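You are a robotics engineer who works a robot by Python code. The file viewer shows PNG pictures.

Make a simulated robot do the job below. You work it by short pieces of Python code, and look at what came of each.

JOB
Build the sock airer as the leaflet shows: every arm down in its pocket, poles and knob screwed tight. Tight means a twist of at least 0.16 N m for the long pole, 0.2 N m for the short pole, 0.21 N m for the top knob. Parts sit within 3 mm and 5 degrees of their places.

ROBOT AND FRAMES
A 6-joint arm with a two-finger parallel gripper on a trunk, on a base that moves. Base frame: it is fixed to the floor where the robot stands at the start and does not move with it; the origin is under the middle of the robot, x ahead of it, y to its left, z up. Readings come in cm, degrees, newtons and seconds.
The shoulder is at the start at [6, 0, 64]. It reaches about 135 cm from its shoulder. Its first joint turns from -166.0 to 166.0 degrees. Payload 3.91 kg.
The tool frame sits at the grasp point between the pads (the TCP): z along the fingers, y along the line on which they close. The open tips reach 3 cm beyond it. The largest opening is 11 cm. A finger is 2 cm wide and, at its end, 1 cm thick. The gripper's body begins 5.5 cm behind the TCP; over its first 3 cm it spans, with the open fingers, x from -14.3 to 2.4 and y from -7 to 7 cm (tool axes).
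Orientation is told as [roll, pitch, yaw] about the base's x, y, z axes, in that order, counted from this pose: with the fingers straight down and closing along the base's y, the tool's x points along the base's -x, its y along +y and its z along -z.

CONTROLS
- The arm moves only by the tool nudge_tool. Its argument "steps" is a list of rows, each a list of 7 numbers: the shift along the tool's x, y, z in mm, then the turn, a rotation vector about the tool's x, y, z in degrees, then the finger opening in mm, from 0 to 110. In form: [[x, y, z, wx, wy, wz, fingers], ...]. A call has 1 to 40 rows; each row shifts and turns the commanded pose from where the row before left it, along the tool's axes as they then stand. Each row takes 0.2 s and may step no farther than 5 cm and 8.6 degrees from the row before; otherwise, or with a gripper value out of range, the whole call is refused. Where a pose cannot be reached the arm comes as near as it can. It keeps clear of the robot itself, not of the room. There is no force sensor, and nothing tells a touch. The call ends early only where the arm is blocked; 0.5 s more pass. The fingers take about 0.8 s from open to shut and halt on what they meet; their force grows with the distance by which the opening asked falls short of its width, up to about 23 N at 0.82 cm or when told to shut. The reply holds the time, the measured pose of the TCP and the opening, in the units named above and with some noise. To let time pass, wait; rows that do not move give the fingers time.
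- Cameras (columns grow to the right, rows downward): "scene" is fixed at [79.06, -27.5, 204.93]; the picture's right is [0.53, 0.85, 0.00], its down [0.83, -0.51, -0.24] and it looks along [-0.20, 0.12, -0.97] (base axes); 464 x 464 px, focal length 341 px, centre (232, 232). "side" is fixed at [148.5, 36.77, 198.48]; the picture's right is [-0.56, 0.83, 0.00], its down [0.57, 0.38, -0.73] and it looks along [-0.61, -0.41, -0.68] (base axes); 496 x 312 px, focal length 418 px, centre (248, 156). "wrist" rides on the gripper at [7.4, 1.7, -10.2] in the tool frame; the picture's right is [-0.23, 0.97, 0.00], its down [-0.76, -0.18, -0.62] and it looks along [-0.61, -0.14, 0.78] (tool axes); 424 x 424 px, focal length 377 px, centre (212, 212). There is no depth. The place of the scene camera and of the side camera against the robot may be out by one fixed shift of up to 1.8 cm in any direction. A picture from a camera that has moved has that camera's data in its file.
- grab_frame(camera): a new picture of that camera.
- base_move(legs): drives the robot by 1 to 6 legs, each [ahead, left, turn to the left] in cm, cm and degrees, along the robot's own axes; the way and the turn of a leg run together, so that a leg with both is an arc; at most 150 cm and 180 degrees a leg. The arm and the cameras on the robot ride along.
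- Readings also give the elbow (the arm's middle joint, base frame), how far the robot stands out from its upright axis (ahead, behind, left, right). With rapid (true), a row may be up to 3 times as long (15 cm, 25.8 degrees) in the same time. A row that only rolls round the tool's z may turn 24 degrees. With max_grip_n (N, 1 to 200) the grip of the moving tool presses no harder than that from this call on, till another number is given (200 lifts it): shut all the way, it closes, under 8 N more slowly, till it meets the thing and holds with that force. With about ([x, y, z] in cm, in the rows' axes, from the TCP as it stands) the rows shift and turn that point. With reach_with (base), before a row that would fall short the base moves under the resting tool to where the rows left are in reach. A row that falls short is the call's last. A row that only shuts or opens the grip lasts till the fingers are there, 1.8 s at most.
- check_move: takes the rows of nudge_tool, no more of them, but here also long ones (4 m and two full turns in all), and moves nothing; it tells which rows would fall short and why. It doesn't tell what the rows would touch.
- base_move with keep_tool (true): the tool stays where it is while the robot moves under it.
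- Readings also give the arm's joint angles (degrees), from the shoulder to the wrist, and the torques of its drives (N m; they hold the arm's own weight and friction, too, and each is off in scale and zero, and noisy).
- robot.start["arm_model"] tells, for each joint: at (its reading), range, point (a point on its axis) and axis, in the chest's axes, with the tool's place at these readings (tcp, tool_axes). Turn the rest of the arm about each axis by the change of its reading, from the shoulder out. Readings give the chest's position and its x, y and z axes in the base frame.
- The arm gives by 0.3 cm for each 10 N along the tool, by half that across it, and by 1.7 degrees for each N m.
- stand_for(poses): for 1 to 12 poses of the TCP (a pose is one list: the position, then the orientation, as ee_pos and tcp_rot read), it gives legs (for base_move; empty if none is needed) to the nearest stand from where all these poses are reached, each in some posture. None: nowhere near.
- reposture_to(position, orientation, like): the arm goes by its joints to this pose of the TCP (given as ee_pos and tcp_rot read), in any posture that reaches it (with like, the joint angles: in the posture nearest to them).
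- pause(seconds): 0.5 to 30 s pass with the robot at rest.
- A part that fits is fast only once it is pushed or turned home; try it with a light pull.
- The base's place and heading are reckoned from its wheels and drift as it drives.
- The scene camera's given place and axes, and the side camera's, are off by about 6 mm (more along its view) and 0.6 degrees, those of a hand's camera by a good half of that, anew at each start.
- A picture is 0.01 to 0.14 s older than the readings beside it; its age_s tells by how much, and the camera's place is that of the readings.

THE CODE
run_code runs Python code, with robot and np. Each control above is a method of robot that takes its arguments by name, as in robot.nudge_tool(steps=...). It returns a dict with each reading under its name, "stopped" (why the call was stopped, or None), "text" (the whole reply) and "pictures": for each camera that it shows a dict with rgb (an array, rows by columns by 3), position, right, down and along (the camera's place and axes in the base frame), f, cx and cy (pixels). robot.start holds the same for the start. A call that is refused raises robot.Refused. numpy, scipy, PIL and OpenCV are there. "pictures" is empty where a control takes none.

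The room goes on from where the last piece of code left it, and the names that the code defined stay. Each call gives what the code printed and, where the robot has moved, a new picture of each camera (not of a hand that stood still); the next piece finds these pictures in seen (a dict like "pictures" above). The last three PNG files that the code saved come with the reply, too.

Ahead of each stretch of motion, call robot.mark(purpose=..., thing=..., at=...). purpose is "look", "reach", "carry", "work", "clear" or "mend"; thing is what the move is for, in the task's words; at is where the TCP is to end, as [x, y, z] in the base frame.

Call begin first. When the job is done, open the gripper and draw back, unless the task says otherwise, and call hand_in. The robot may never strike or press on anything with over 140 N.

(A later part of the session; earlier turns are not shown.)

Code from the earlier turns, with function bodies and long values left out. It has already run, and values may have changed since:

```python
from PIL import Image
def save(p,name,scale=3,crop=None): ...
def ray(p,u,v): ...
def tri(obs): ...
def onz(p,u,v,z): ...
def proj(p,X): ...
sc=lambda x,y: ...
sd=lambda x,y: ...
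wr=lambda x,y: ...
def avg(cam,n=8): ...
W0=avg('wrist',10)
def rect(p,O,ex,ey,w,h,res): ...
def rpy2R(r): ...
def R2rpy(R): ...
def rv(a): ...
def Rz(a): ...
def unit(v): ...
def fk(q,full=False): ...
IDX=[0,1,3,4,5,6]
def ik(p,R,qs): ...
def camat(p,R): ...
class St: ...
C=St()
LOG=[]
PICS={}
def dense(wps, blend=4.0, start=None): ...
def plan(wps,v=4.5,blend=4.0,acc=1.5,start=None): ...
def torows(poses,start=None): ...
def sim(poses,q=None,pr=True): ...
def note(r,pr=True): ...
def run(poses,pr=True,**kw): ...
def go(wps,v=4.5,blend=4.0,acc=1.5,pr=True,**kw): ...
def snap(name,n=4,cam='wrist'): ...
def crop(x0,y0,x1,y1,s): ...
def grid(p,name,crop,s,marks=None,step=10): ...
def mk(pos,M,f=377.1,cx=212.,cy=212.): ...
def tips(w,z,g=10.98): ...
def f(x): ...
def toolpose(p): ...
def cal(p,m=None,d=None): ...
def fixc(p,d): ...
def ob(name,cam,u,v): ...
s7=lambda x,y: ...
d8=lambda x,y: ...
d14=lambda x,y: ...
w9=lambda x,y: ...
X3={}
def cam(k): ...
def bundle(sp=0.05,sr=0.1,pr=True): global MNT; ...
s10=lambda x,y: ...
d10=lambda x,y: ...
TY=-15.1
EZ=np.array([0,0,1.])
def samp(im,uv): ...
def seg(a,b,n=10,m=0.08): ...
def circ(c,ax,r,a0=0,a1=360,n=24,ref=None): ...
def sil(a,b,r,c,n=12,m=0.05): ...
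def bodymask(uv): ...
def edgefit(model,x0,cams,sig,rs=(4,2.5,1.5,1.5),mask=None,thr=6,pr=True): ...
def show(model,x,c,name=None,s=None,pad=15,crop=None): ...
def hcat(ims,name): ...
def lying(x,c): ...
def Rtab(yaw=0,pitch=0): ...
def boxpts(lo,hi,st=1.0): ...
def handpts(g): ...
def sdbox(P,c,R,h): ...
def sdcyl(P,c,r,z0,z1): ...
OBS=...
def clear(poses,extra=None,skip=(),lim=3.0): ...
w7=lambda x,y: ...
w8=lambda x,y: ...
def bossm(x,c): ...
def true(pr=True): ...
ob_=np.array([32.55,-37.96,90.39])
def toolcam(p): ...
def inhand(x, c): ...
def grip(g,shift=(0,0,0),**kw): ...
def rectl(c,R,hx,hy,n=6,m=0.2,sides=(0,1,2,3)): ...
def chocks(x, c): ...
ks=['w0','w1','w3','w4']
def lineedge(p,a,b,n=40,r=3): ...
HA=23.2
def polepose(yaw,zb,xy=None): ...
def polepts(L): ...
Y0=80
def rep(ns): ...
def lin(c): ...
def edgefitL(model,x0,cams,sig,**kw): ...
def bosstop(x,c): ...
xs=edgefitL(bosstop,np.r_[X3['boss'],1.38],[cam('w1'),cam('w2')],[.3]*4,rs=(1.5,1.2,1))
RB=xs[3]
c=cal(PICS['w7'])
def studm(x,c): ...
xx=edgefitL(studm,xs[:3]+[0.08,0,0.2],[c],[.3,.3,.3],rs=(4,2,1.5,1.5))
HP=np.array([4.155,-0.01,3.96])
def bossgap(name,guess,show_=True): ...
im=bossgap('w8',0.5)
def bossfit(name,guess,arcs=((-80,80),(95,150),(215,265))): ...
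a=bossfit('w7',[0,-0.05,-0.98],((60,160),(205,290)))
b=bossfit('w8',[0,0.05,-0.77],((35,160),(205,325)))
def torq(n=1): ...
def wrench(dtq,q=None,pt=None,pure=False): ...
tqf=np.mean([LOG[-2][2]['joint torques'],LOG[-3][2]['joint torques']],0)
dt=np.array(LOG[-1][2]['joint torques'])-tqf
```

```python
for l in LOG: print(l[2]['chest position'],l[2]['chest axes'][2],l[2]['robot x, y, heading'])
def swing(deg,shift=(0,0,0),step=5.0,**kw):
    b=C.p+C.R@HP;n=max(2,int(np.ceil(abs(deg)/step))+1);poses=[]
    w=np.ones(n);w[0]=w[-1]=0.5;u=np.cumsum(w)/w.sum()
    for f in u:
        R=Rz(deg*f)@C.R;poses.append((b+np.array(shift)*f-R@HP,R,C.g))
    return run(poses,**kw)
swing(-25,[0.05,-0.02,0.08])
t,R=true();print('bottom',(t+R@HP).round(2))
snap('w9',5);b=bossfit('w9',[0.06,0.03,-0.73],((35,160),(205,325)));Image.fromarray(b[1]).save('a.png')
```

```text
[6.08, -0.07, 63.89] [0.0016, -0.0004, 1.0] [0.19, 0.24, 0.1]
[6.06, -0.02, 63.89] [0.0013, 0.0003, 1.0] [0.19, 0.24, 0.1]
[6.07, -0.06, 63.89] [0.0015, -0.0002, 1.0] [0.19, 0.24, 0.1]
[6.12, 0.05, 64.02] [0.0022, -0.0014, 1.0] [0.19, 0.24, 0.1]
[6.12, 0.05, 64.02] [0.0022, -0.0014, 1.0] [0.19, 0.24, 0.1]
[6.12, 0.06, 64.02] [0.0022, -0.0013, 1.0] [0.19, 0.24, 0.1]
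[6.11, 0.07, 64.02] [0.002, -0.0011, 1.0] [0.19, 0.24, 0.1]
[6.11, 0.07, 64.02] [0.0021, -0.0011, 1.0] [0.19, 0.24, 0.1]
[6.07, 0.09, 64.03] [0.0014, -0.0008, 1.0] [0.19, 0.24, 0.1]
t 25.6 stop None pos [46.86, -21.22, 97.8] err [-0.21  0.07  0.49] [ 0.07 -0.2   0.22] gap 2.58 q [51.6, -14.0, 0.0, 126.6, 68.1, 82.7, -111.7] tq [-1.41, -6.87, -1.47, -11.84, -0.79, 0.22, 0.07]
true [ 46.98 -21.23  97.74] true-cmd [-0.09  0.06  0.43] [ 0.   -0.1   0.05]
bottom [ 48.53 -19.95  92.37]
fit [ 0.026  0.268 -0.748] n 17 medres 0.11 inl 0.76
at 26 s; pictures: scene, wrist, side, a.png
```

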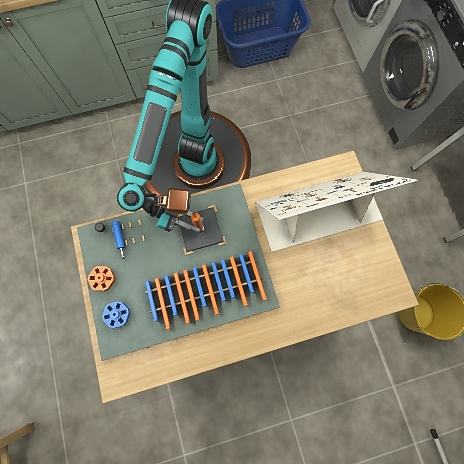

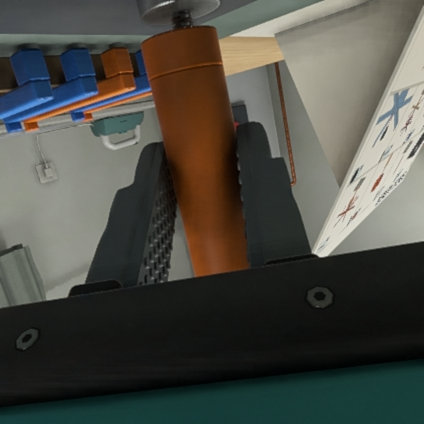

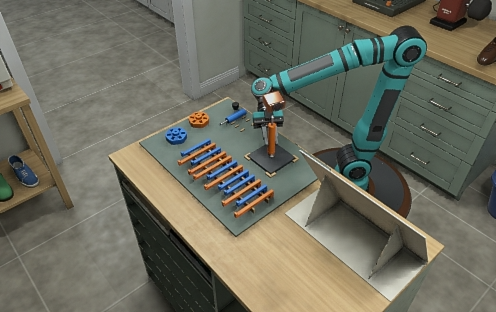

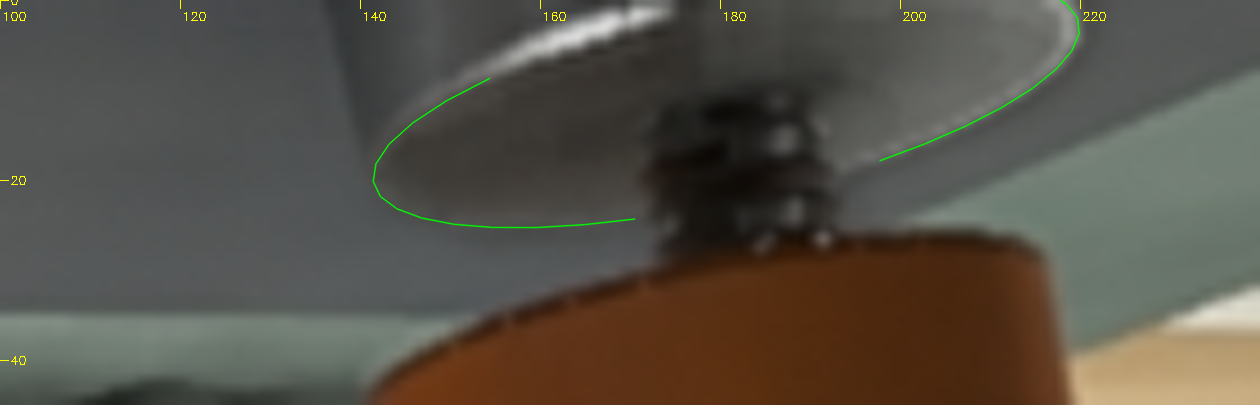

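```python
def lin(c):
    d=dict(c);d['rgb']=255*(np.asarray(c['rgb'],float).clip(0,255)/255)**2.3;return d
xo=edgefitL(lying,np.r_[ob_,-15.1,13,1.33,0,4.8],[cam(k) for k in ks],[1,1,.5,3,1,.1,.005,1],rs=(3,2,1.5),thr=1)
for k in ks:
    print(k,end=' ');edgefitL(lying,xo,[cam(k)],[.1,.1,.001,.3,.1,.1,.005,1],rs=(2,1.5),thr=1)
c4=cam('w4');print(c4['R'].T@(xo[:3]-c4['t']))
for k in('w1','w2'): edgefitL(bosstop,np.r_[X3['boss'],1.38],[cam(k)],[.3,.3,.001,.3],rs=(1.5,1.2,1))
for k in('w4','w5','w6','w7','w8','w9'): edgefitL(inhand,np.r_[HP,23.2,0,xo[5]],[toolcam(PICS[k])],[.5,.5,.5,.01,1,.001],rs=(3,2,1.5),thr=1)
def bosssil(name,guess,R_):
    tc=toolcam(PICS[name]);up=-np.array([np.cos(np.radians(HA)),0,np.sin(np.radians(HA))]);fw=np.array([-np.sin(np.radians(HA)),0,np.cos(np.radians(HA))]);B=np.array([fw,[0,1,0],up]).T
    def m(x,c):
        a=HP+B@x[:3];v=c['position']-a
        return [circ(a,up,R_,a0,a1,14,v) for a0,a1 in ((60,160),(205,300))]+sil(a-up*0.1,a-up*0.7,R_,c,8)
    xx=edgefitL(m,guess,[tc],[.3,.3,.3],rs=(2,1.5,1.5),thr=0.5);return xx,show(m,xx,tc,None,s=10,crop=(110,0,240,40))
Image.fromarray(np.vstack([bosssil('w7',[0.1,-0.08,-1],1.364)[1],bosssil('w8',[0.06,0.03,-.75],1.364)[1],bosssil('w9',[0.03,0.27,-.75],1.364)[1]])).save('a.png')
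grid(PICS['w9'],'b.png',(0,20,160,140),9)
```

```text
fit [ 32.533 -38.011  90.369 -15.169  12.914   1.336   0.      4.8  ] n 194 medres 0.11 inl 0.86
w0 fit [ 32.528 -37.974  90.369 -14.983  13.001   1.271   0.      4.8  ] n 76 medres 0.13 inl 0.99
w1 fit [ 32.535 -38.023  90.369 -15.318  12.919   1.312   0.      4.8  ] n 22 medres 0.08 inl 1.0
w3 fit [ 32.533 -38.01   90.369 -15.162  12.914   1.336   0.      4.8  ] n 53 medres 0.06 inl 1.0
w4 fit [ 32.535 -38.015  90.369 -15.101  12.914   1.339   0.      4.8  ] n 44 medres 0.09 inl 1.0
[4.12610033 0.10755806 3.92312343]
fit [ 48.225 -19.838  91.411   1.377] n 30 medres 0.17 inl 1.0
fit [ 48.243 -19.861  91.411   1.353] n 30 medres 0.13 inl 1.0
fit [ 4.133  0.111  3.884 23.2    0.162  1.336] n 64 medres 0.11 inl 1.0
fit [ 4.167e+00 -5.000e-03  3.894e+00  2.320e+01  2.300e-02  1.336e+00] n 56 medres 0.08 inl 0.96
fit [ 4.169e+00 -1.300e-02  3.934e+00  2.320e+01 -5.600e-02  1.336e+00] n 56 medres 0.09 inl 0.98
fit [ 4.169e+00 -1.300e-02  3.933e+00  2.320e+01 -6.100e-02  1.336e+00] n 55 medres 0.09 inl 0.96
fit [ 4.168e+00 -1.200e-02  3.927e+00  2.320e+01 -5.700e-02  1.336e+00] n 53 medres 0.09 inl 0.98
fit [4.159e+00 6.000e-03 3.931e+00 2.320e+01 2.480e-01 1.336e+00] n 56 medres 0.15 inl 0.95
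fit [ 0.135 -0.088 -1.004] n 25 medres 0.12 inl 1.0
fit [ 0.059  0.034 -0.745] n 34 medres 0.11 inl 1.0
fit [-0.081  0.268 -0.722] n 26 medres 0.11 inl 0.73
at 26 s; pictures: a.png, b.png
```

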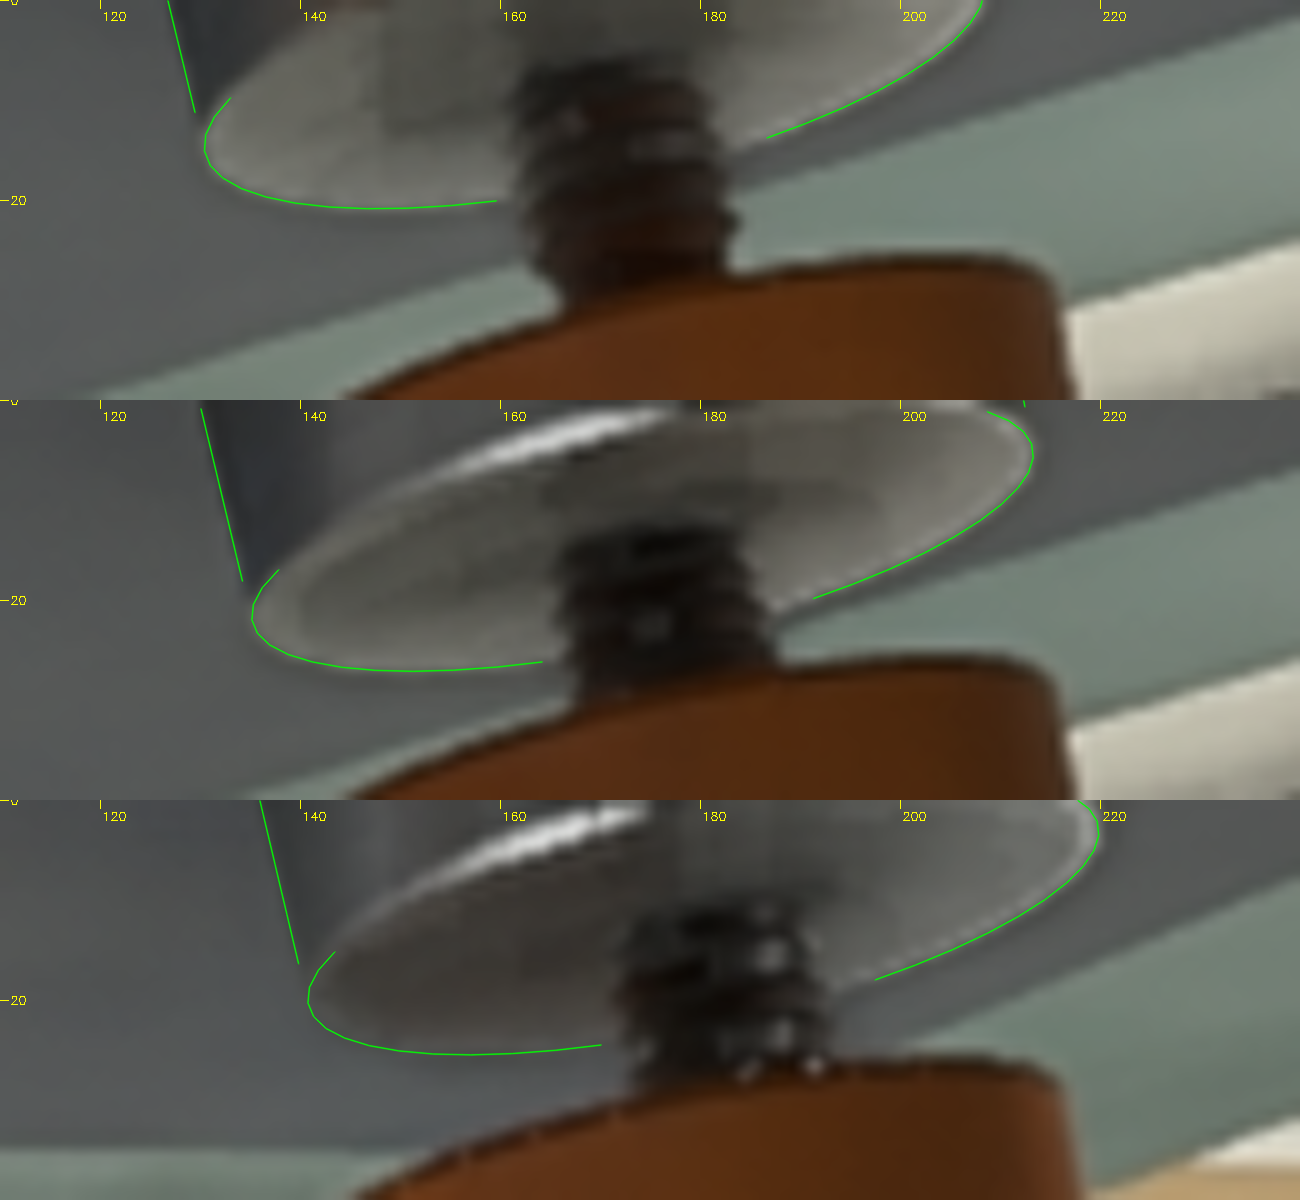

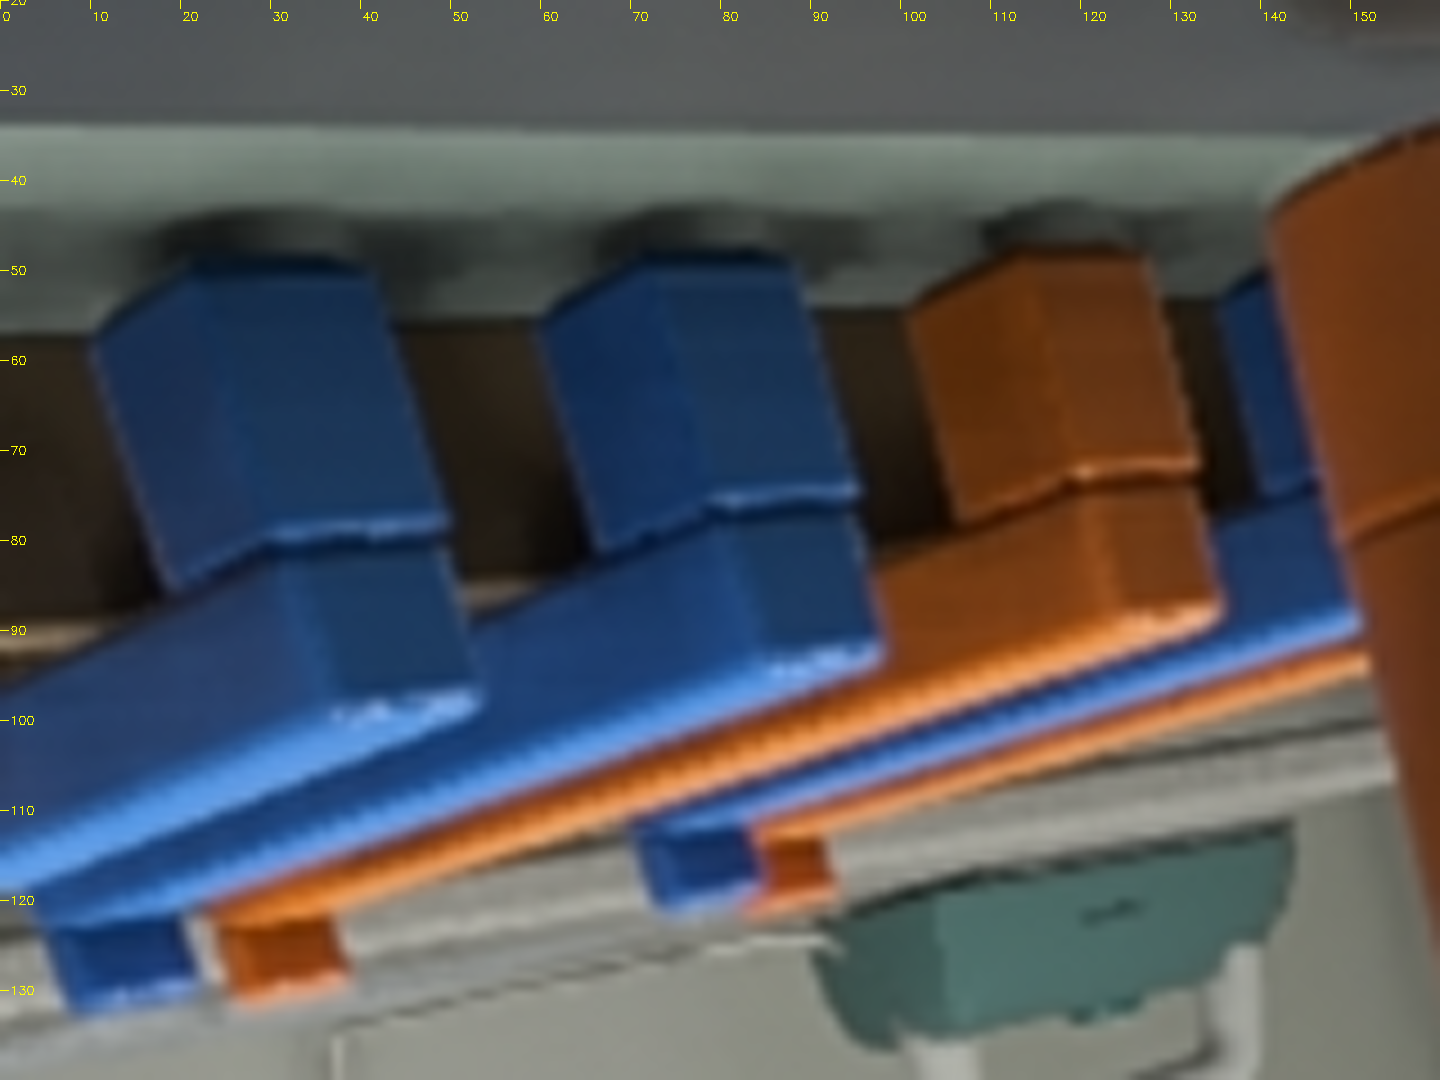

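```python
HP=np.array([4.168,-0.012,3.93])
def lat(): return C.R[:,1]
def fwd(): return C.R@np.array([-np.sin(np.radians(HA)),0,np.cos(np.radians(HA))])
def slide(d,n=4,**kw): return run([(C.p+np.array(d)*(i+1)/n,C.R,C.g) for i in range(n)],**kw)
slide(lat()*0.29+[0,0,0.05],5)
t,R=true();print('bottom',(t+R@HP).round(2))
snap('w10',6);b=bosssil('w10',[0,0.03,-0.68],1.364);Image.fromarray(b[1]).save('a.png')
b=bosssil('w6',[0.1,-0.32,-1.27],1.364);Image.fromarray(b[1]).save('b.png')
tc=toolcam(PICS['w6']);up=-np.array([np.cos(np.radians(HA)),0,np.sin(np.radians(HA))]);fw=np.array([-np.sin(np.radians(HA)),0,np.cos(np.radians(HA))]);B=np.array([fw,[0,1,0],up]).T
print([proj(tc,HP+B@(b[0]+[0,0,L_])).round(1) for L_ in(0.7,0.8,0.9)])
```

```text
t 26.9 stop None pos [46.82, -20.88, 97.86] err [-0.07  0.19  0.5 ] [-0.08 -0.46 -0.13] gap 2.58 q [51.6, -14.3, 0.0, 126.8, 68.2, 82.4, -111.7] tq [-2.34, -7.88, -0.94, -10.13, -1.18, 0.91, 0.28]
true [ 46.7  -21.1   97.82] true-cmd [-0.18 -0.04  0.46] [-0.21 -0.27 -0.14]
bottom [ 48.25 -19.87  92.44]
fit [-0.396  0.151 -0.625] n 26 medres 0.34 inl 0.69
fit [ 0.008 -0.292 -1.289] n 17 medres 0.15 inl 0.94
[array([165.9,  21.3]), array([166.5,  24.4]), array([167.2,  27.5])]
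at 27 s; pictures: scene, wrist, side, a.png, b.png
```

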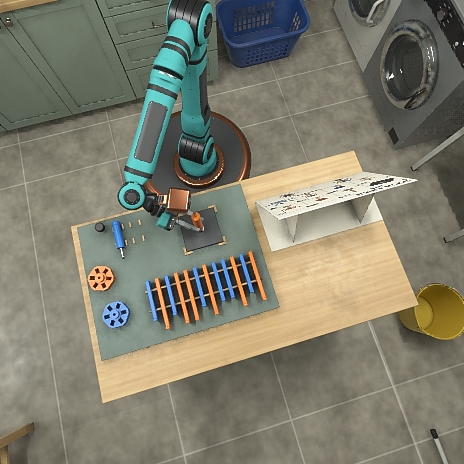

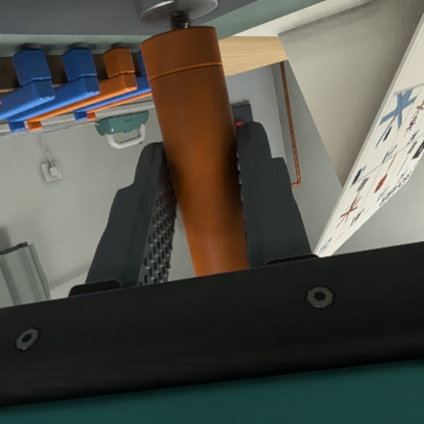

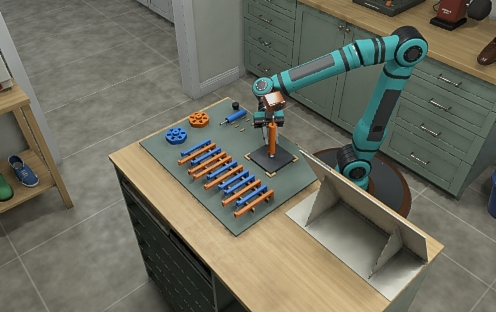

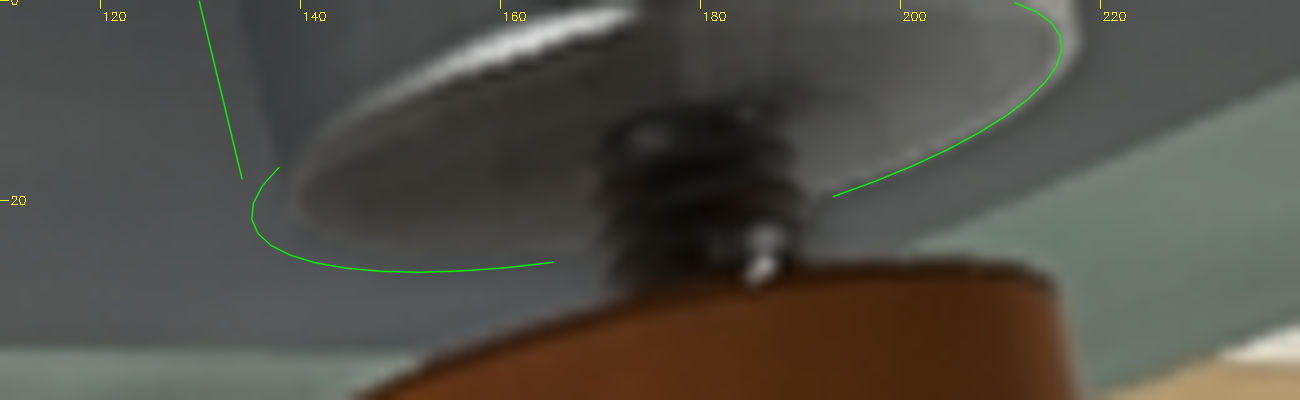

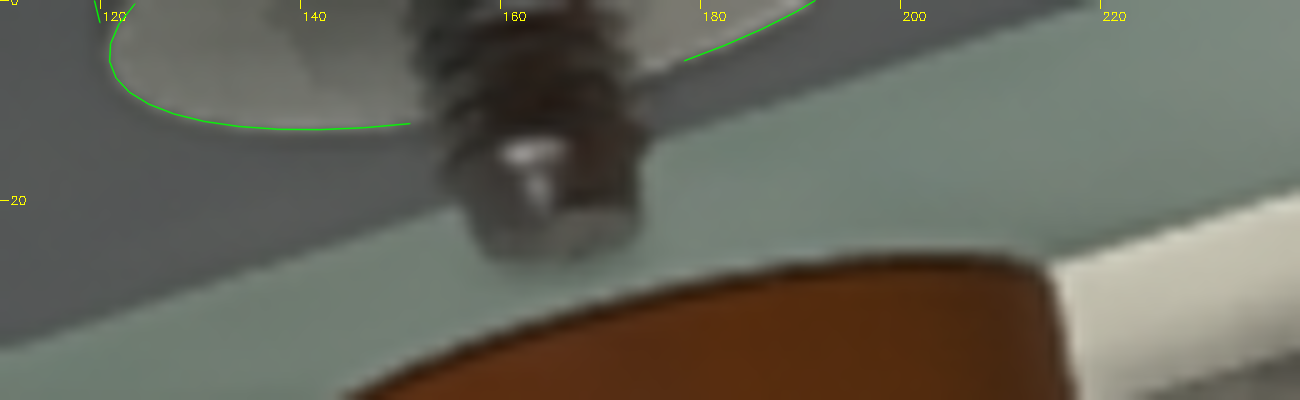

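```python
robot.mark(purpose='mend',thing='long pole',at=(C.p+[0,0,0.3]).round(1).tolist())
slide([0,0,0.38],2)
t,R=true();print('bottom',(t+R@HP).round(2))
snap('w11',8);b=bosssil('w11',[0,0.15,-0.93],1.36);b=bosssil('w11',b[0],1.36);Image.fromarray(np.vstack([b[1],grid(PICS['w11'],None,(110,0,240,40),10)])).save('a.png')
```

```text
t 27.6 stop None pos [46.87, -20.83, 97.78] err [-0.02  0.24  0.04] [-0.01  0.25  0.17] gap 2.58 q [51.4, -14.4, 0.0, 126.6, 67.8, 82.6, -111.1] tq [0.51, -11.0, -0.73, -19.02, 1.4, 0.8, 0.18]
true [ 46.84 -20.8   97.82] true-cmd [-0.04  0.26  0.08] [0.08 0.42 0.08]
bottom [ 48.32 -19.54  92.43]
fit [ 0.227  0.107 -0.886] n 16 medres 0.49 inl 0.56
fit [ 0.135  0.001 -0.801] n 24 medres 0.2 inl 0.79
at 28 s; pictures: scene, wrist, side, a.png
```

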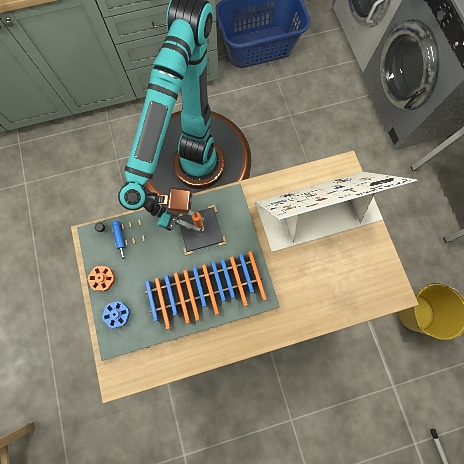

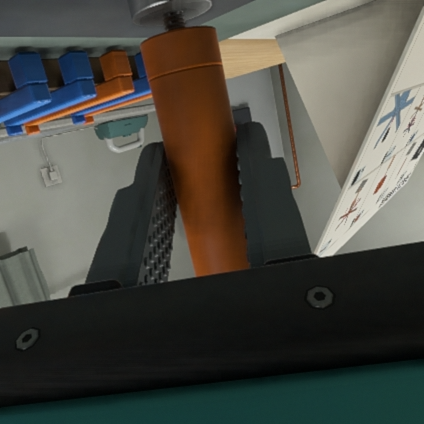

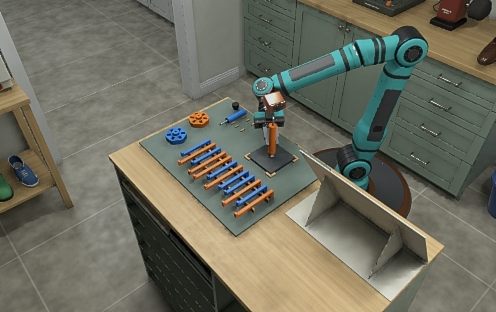

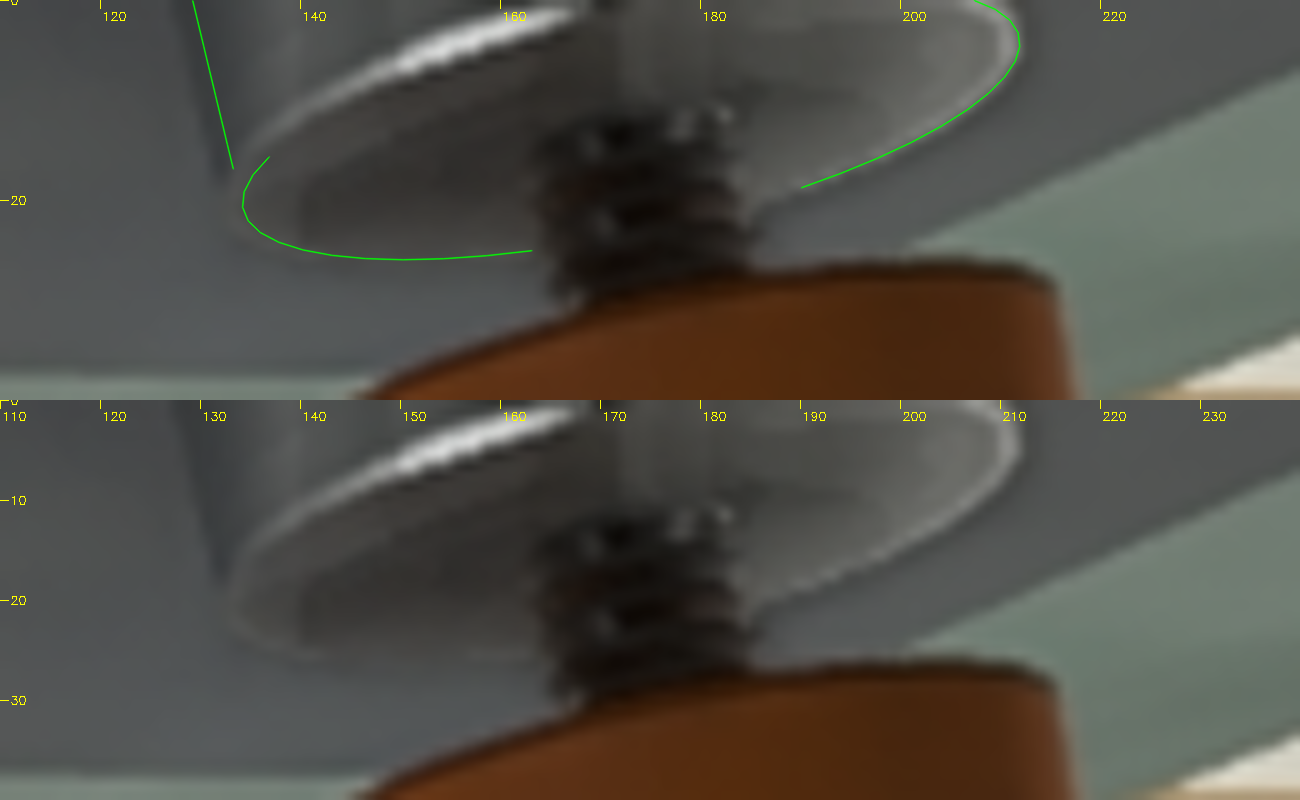

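```python
snap('w11',25)
def bossfit2(name,guess,R_=1.36,rs=(1.5,1.2,1.2)):
    tc=toolcam(PICS[name]);up=-np.array([np.cos(np.radians(HA)),0,np.sin(np.radians(HA))]);fw=np.array([-np.sin(np.radians(HA)),0,np.cos(np.radians(HA))]);B=np.array([fw,[0,1,0],up]).T
    def m(x,c):
        a=HP+B@x[:3];v=c['position']-a
        return [circ(a,up,R_,a0,a1,14,v) for a0,a1 in ((110,160),(205,280))]+sil(a-up*0.1,a-up*0.7,R_,c,8)
    xx=edgefitL(m,guess,[tc],[.5,.3,.3],rs=rs,thr=0.1)
    t2=dict(tc);t2['rgb']=(tc['rgb']-40)*2.5
    return xx,show(m,xx,t2,None,s=10,crop=(110,0,240,40))
ims=[bossfit2('w11',[-0.15,-0.03,-0.74])[1],bossfit2('w10',[-0.05,0.19,-0.74])[1],bossfit2('w9',[-0.05,0.27,-0.74])[1],bossfit2('w8',[0.05,0.03,-0.74])[1]]
Image.fromarray(np.vstack(ims)).save('a.png')
```

```text
fit [-0.23   0.014 -0.711] n 28 medres 0.13 inl 0.82
fit [-0.115  0.204 -0.707] n 25 medres 0.11 inl 0.8
fit [-0.097  0.274 -0.708] n 25 medres 0.08 inl 0.84
fit [ 0.065  0.037 -0.737] n 35 medres 0.1 inl 1.0
at 28 s; pictures: a.png
```

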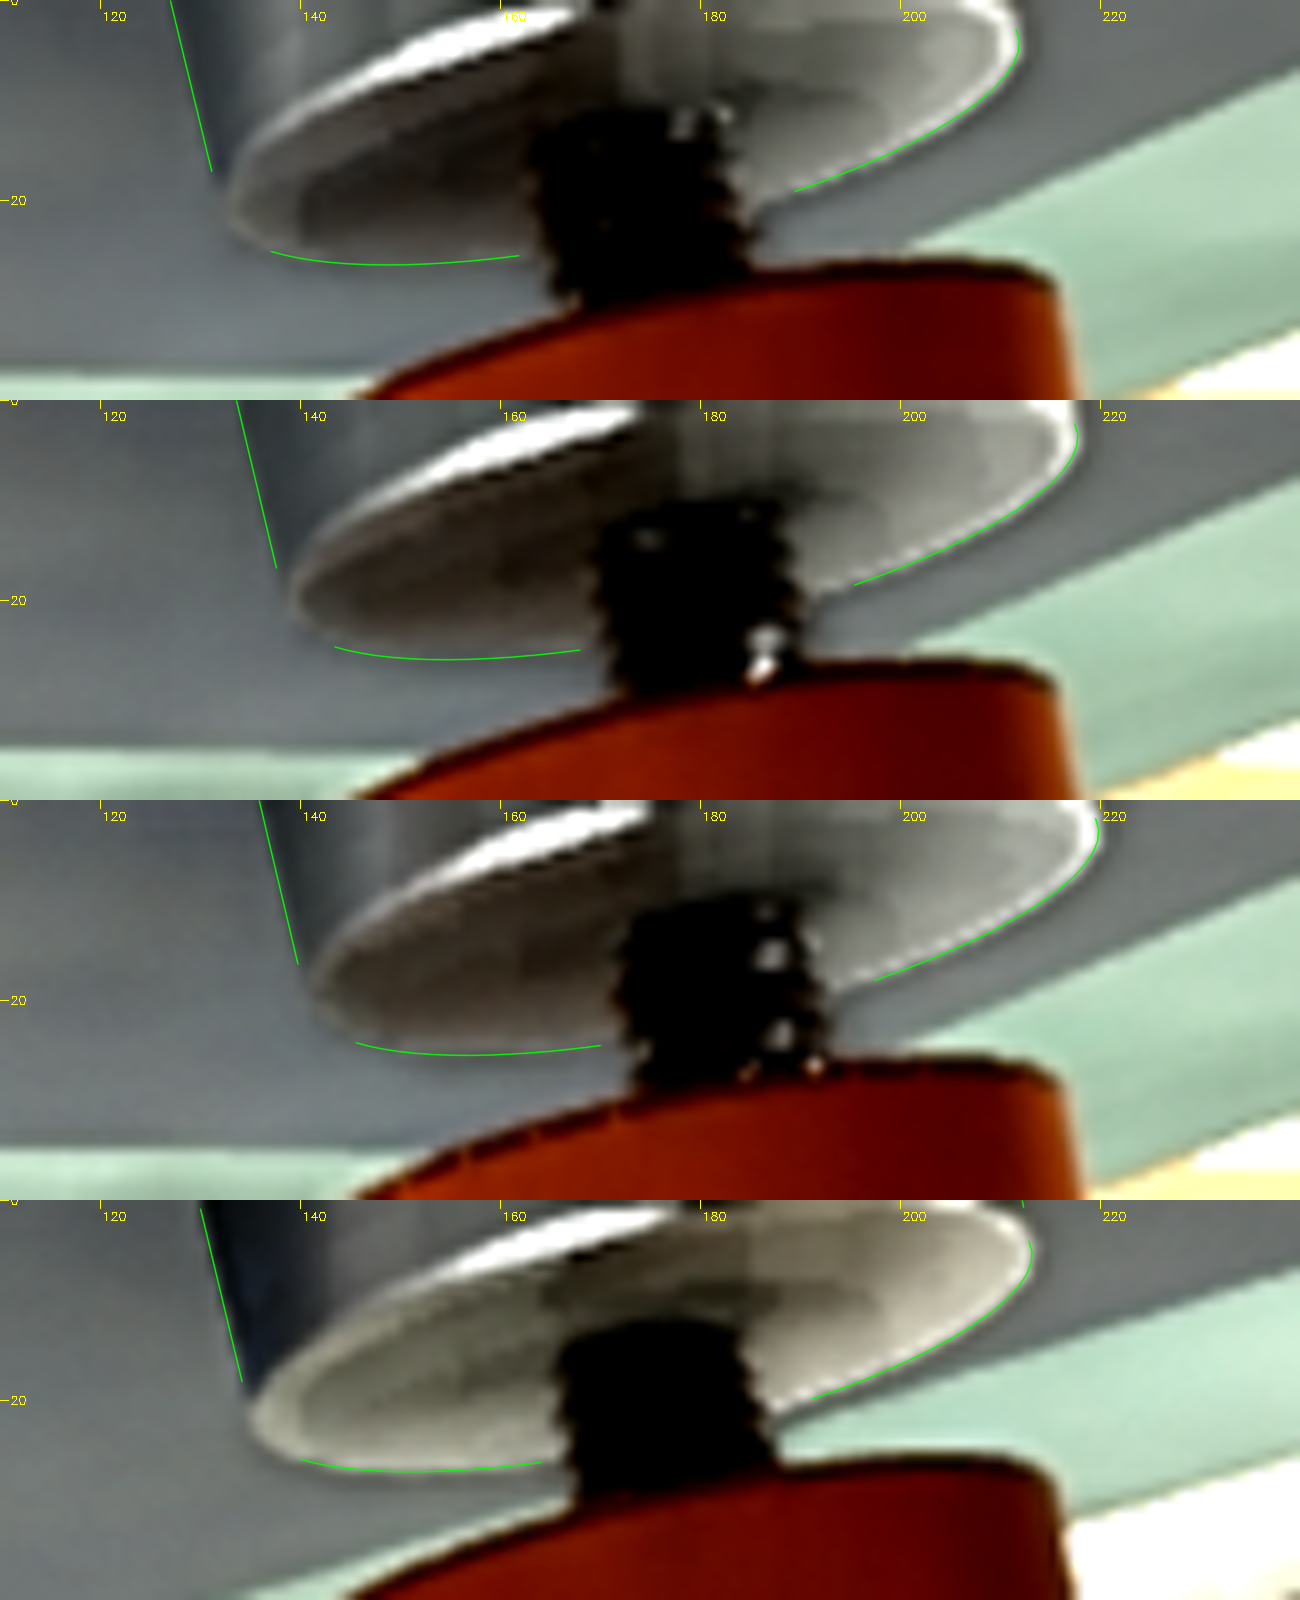

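```python
slide(np.array([0,0,0.25])-fwd()*0.17,3)
t,R=true();print('bottom',(t+R@HP).round(2))
snap('w12',20);b=bossfit2('w12',[-0.05,0.0,-0.95],rs=(3,2,1.5,1.2));Image.fromarray(np.vstack([b[1],grid(PICS['w12'],None,(110,0,240,40),10)])).save('a.png')
```

```text
t 28.5 stop None pos [46.7, -21.0, 98.07] err [-0.06  0.17  0.08] [0.06 0.05 0.18] gap 2.58 q [51.6, -14.5, 0.0, 126.4, 67.7, 82.9, -110.9] tq [-0.82, -10.78, -1.62, -18.86, 1.31, 0.81, 0.06]
true [ 46.64 -21.02  98.14] true-cmd [-0.11  0.15  0.15] [-0.02  0.28  0.01]
bottom [ 48.14 -19.77  92.75]
fit [-0.209  0.023 -0.963] n 21 medres 0.13 inl 0.9
at 29 s; pictures: scene, wrist, side, a.png
```

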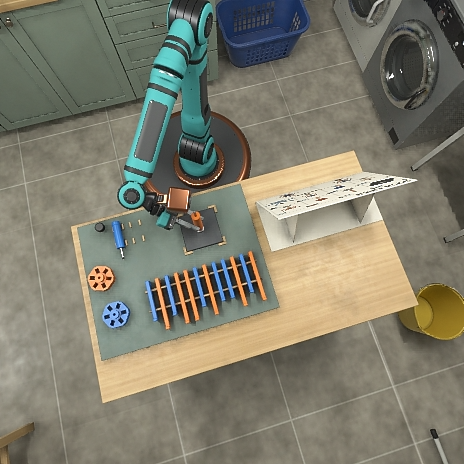

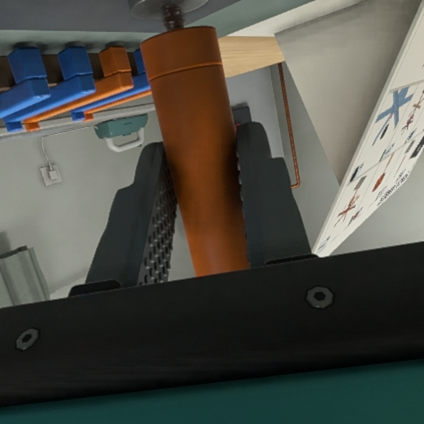

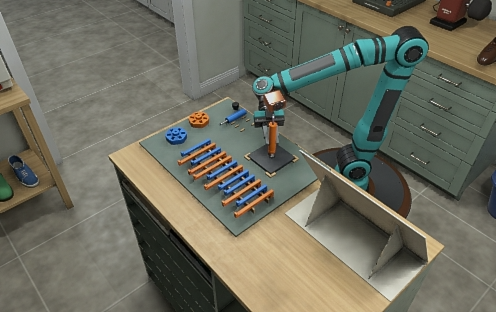

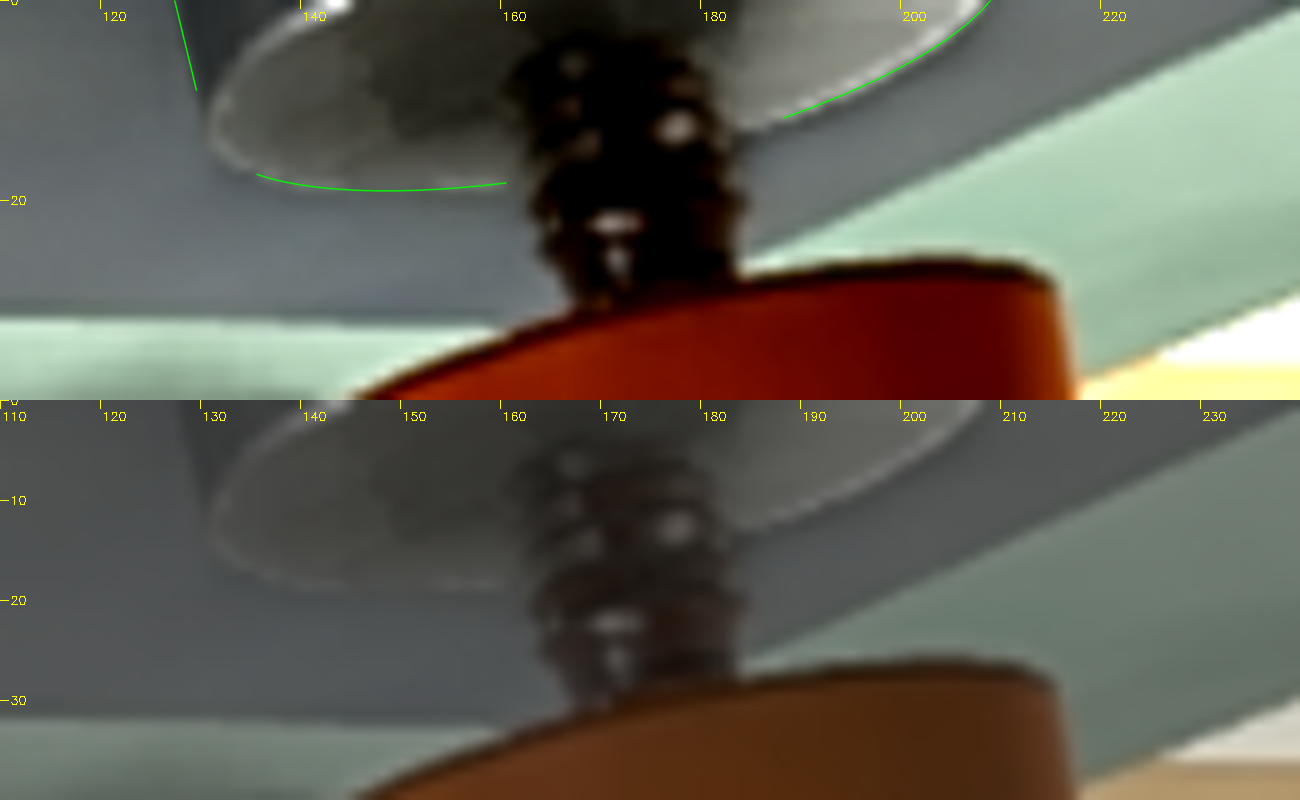

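```python
f_=fwd().copy();f_[2]=0;f_=unit(f_)
off=-f_*4.0
robot.mark(purpose='carry',thing='long pole',at=(C.p+off+[0,0,-1.85]).round(1).tolist())
go([(C.p+off*0.55+[0,0,0.25],C.R,0),(C.p+off+[0,0,0],C.R,0),(C.p+off+[0,0,-1.68],C.R,0)],v=1.2,acc=0.5,blend=0.8)
t,R=true();print('bottom',(t+R@HP).round(2),'up',(R@up).round(3))
snap('w13',8);grid(PICS['w13'],'a.png',(90,0,290,100),7)
```

```text
t 30.3 stop None pos [43.57, -23.51, 96.35] err [-0.12  0.23  0.04] [0.06 0.05 0.18] gap 2.58 q [57.1, -13.6, 0.0, 127.7, 66.0, 86.7, -114.8] tq [0.63, -11.97, -0.69, -18.37, 1.25, 0.61, -0.01]
true [ 43.59 -23.54  96.31] true-cmd [-0.1  0.2 -0. ] [-0.12  0.24  0.05]
bottom [ 45.08 -22.3   90.92] up [0.004 0.002 1.   ]
at 30 s; pictures: scene, wrist, side, a.png
```

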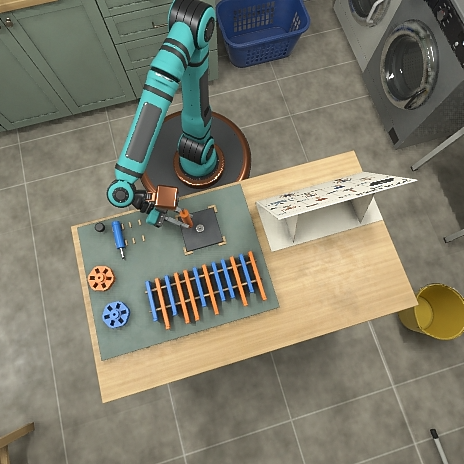

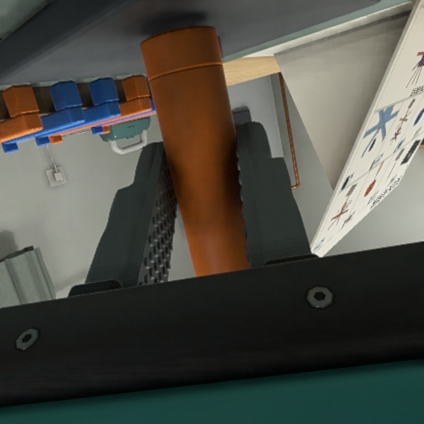

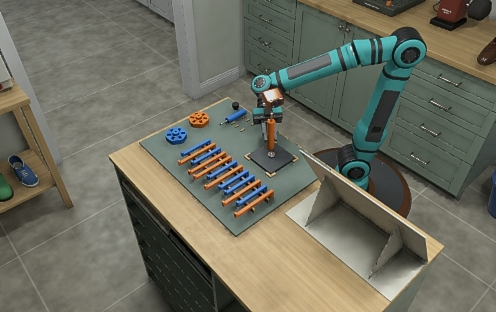

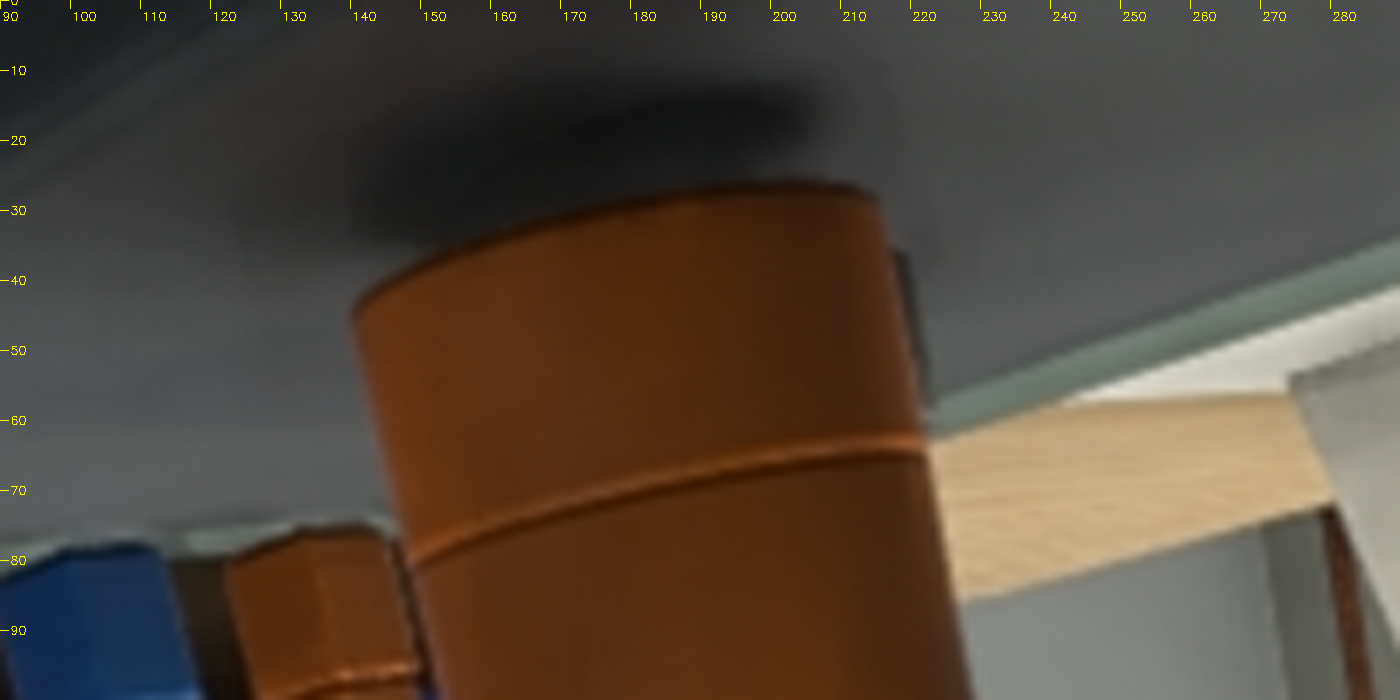

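```python
tc=toolcam(PICS['w13'])
for z in(-0.1,-0.2,-0.3,-0.4,-0.5,0.6,0.7,0.8): print(z,proj(tc,HP+B@[3.95,1.36,z]).round(1))
slide([0,0,-0.3],2)
t,R=true();print('bottom',(t+R@HP).round(2))
snap('w14',8);grid(PICS['w14'],'a.png',(90,0,290,100),7)
```

```text
-0.1 [223.1  43. ]
-0.2 [222.6  40.6]
-0.3 [222.2  38.2]
-0.4 [221.7  35.8]
-0.5 [221.2  33.3]
0.6 [226.2  59.6]
0.7 [226.7  62. ]
0.8 [227.1  64.3]
t 31.2 stop None pos [43.71, -23.71, 96.11] err [0.02 0.03 0.1 ] [0.06 0.05 0.18] gap 2.58 q [57.2, -13.4, 0.0, 127.8, 65.9, 86.6, -115.1] tq [0.83, -11.7, -1.02, -17.47, 1.21, 0.88, 0.06]
true [ 43.63 -23.7   96.08] true-cmd [-0.05  0.04  0.08] [-0.01  0.26  0.1 ]
bottom [ 45.13 -22.44  90.7 ]
at 31 s; pictures: scene, wrist, side, a.png
```

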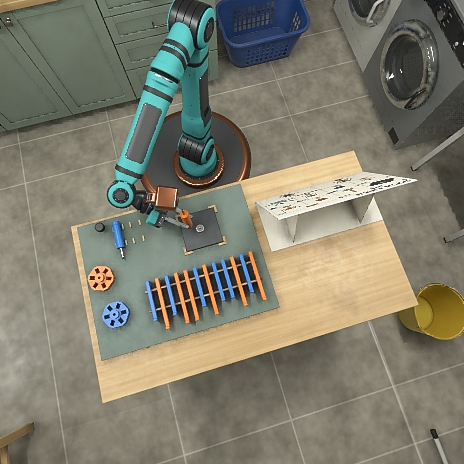

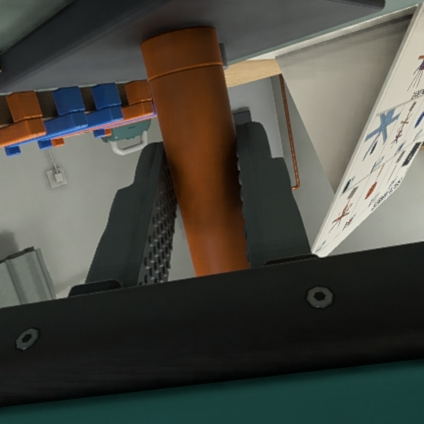

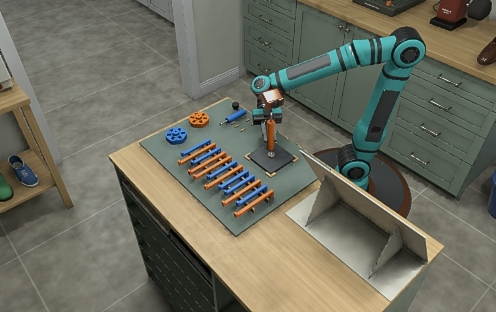

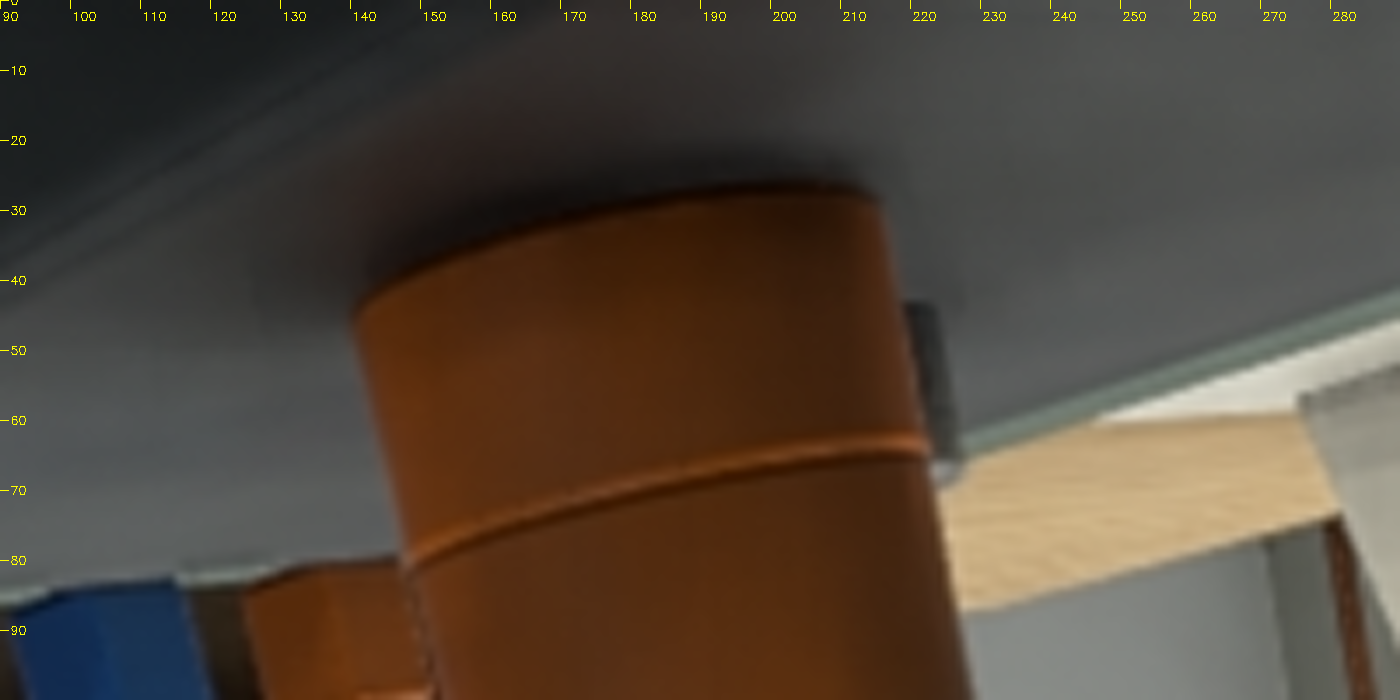

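```python
pb=np.array([45.13,-22.42,90.45])
OBS['pole']=lambda P:np.minimum(sdcyl(P,pb,1.34,pb[2],pb[2]+12.95),sdcyl(P,pb,0.4,pb[2],pb[2]+17.15))
YS=150
ztop=pb[2]+12.95
pT=np.r_[pb[:2],ztop-0.3];RTs=Rtab(YS,0)
p0=C.p+[0,0,-0.08]
wps=[(p0+[0,0,5.5],Rtab(56,-62),66),(np.r_[pb[:2]-f_*1.0,ztop+1.2],Rtab(75,-30),70),(pT+[0,0,1.3],Rtab(115,-4),62),(pT,RTs,48)]
a=plan(wps,v=4.2,blend=[3,8,5],acc=1.5,start=(p0,C.R,56));sim(a);clear(a)
robot.mark(purpose='carry',thing='long pole',at=p0.round(1).tolist())
run([(p0,C.R,0),(p0,C.R,28),(p0,C.R,56)])
t,R=true();snap('w15',4);print(edgefitL(inhand,np.r_[HP,23.2,0,1.336],[toolcam(PICS['w15'])],[.5,.5,.5,.01,1,.001],rs=(3,2,1.5),thr=1))
```

```text
Traceback (most recent call last):
  File "code39", line 8, in <module>
    wps=[(p0+[0,0,5.5],Rtab(56,-62),66),(np.r_[pb[:2]-f_*1.0,ztop+1.2],Rtab(75,-30),70),(pT+[0,0,1.3],Rtab(115,-4),62),(pT,RTs,48)]
                                               ~~~~~~^~~~~~~
ValueError: operands could not be broadcast together with shapes (2,) (3,)
at 31 s; pictures: none, as the robot has not moved
```

```python
wps=[(p0+[0,0,5.5],Rtab(56,-62),66),(np.r_[pb[:2]-f_[:2]*1.0,ztop+1.2],Rtab(75,-30),70),(pT+[0,0,1.3],Rtab(115,-4),62),(pT,RTs,48)]
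a=plan(wps,v=4.2,blend=[3,8,5],acc=1.5,start=(p0,C.R,56));sim(a);clear(a)
robot.mark(purpose='carry',thing='long pole',at=p0.round(1).tolist())
run([(p0,C.R,0),(p0,C.R,56)])
t,R=true();snap('w15',4);print(edgefitL(inhand,np.r_[HP,23.2,0,1.336],[toolcam(PICS['w15'])],[.5,.5,.5,.01,1,.001],rs=(3,2,1.5),thr=1))
```

```text
sim 20 ok True min [  29.8  -14.6    0.   105.5   -0.    86.2 -164.7] max [  56.8  -12.4    0.   126.3   64.9   92.6 -105.5] end [  29.8  -13.9    0.   107.7   -0.    86.2 -164.7] maxstep 6.800000000000011
clear {('box', 'pole'): 2.72, ('fing', 'pole'): 1.08, ('body', 'pole'): 1.0}
t 31.8 stop None pos [43.62, -23.56, 96.0] err [-0.07  0.18  0.07] [-0.01  0.25  0.17] gap 5.57 q [57.0, -13.4, 0.0, 127.9, 66.0, 86.5, -115.1] tq [-0.28, -10.61, -1.27, -18.3, 1.21, 0.64, 0.07]
true [ 43.68 -23.6   95.91] true-cmd [-0.    0.14 -0.01] [0.01 0.33 0.13]
fit [ 4.17  -0.028  3.918 23.2   -0.277  1.336] n 55 medres 0.09 inl 0.93
[ 4.16950174 -0.0282703   3.91750915 23.20009671 -0.27694098  1.33600044]
at 32 s; pictures: scene, wrist, side
```

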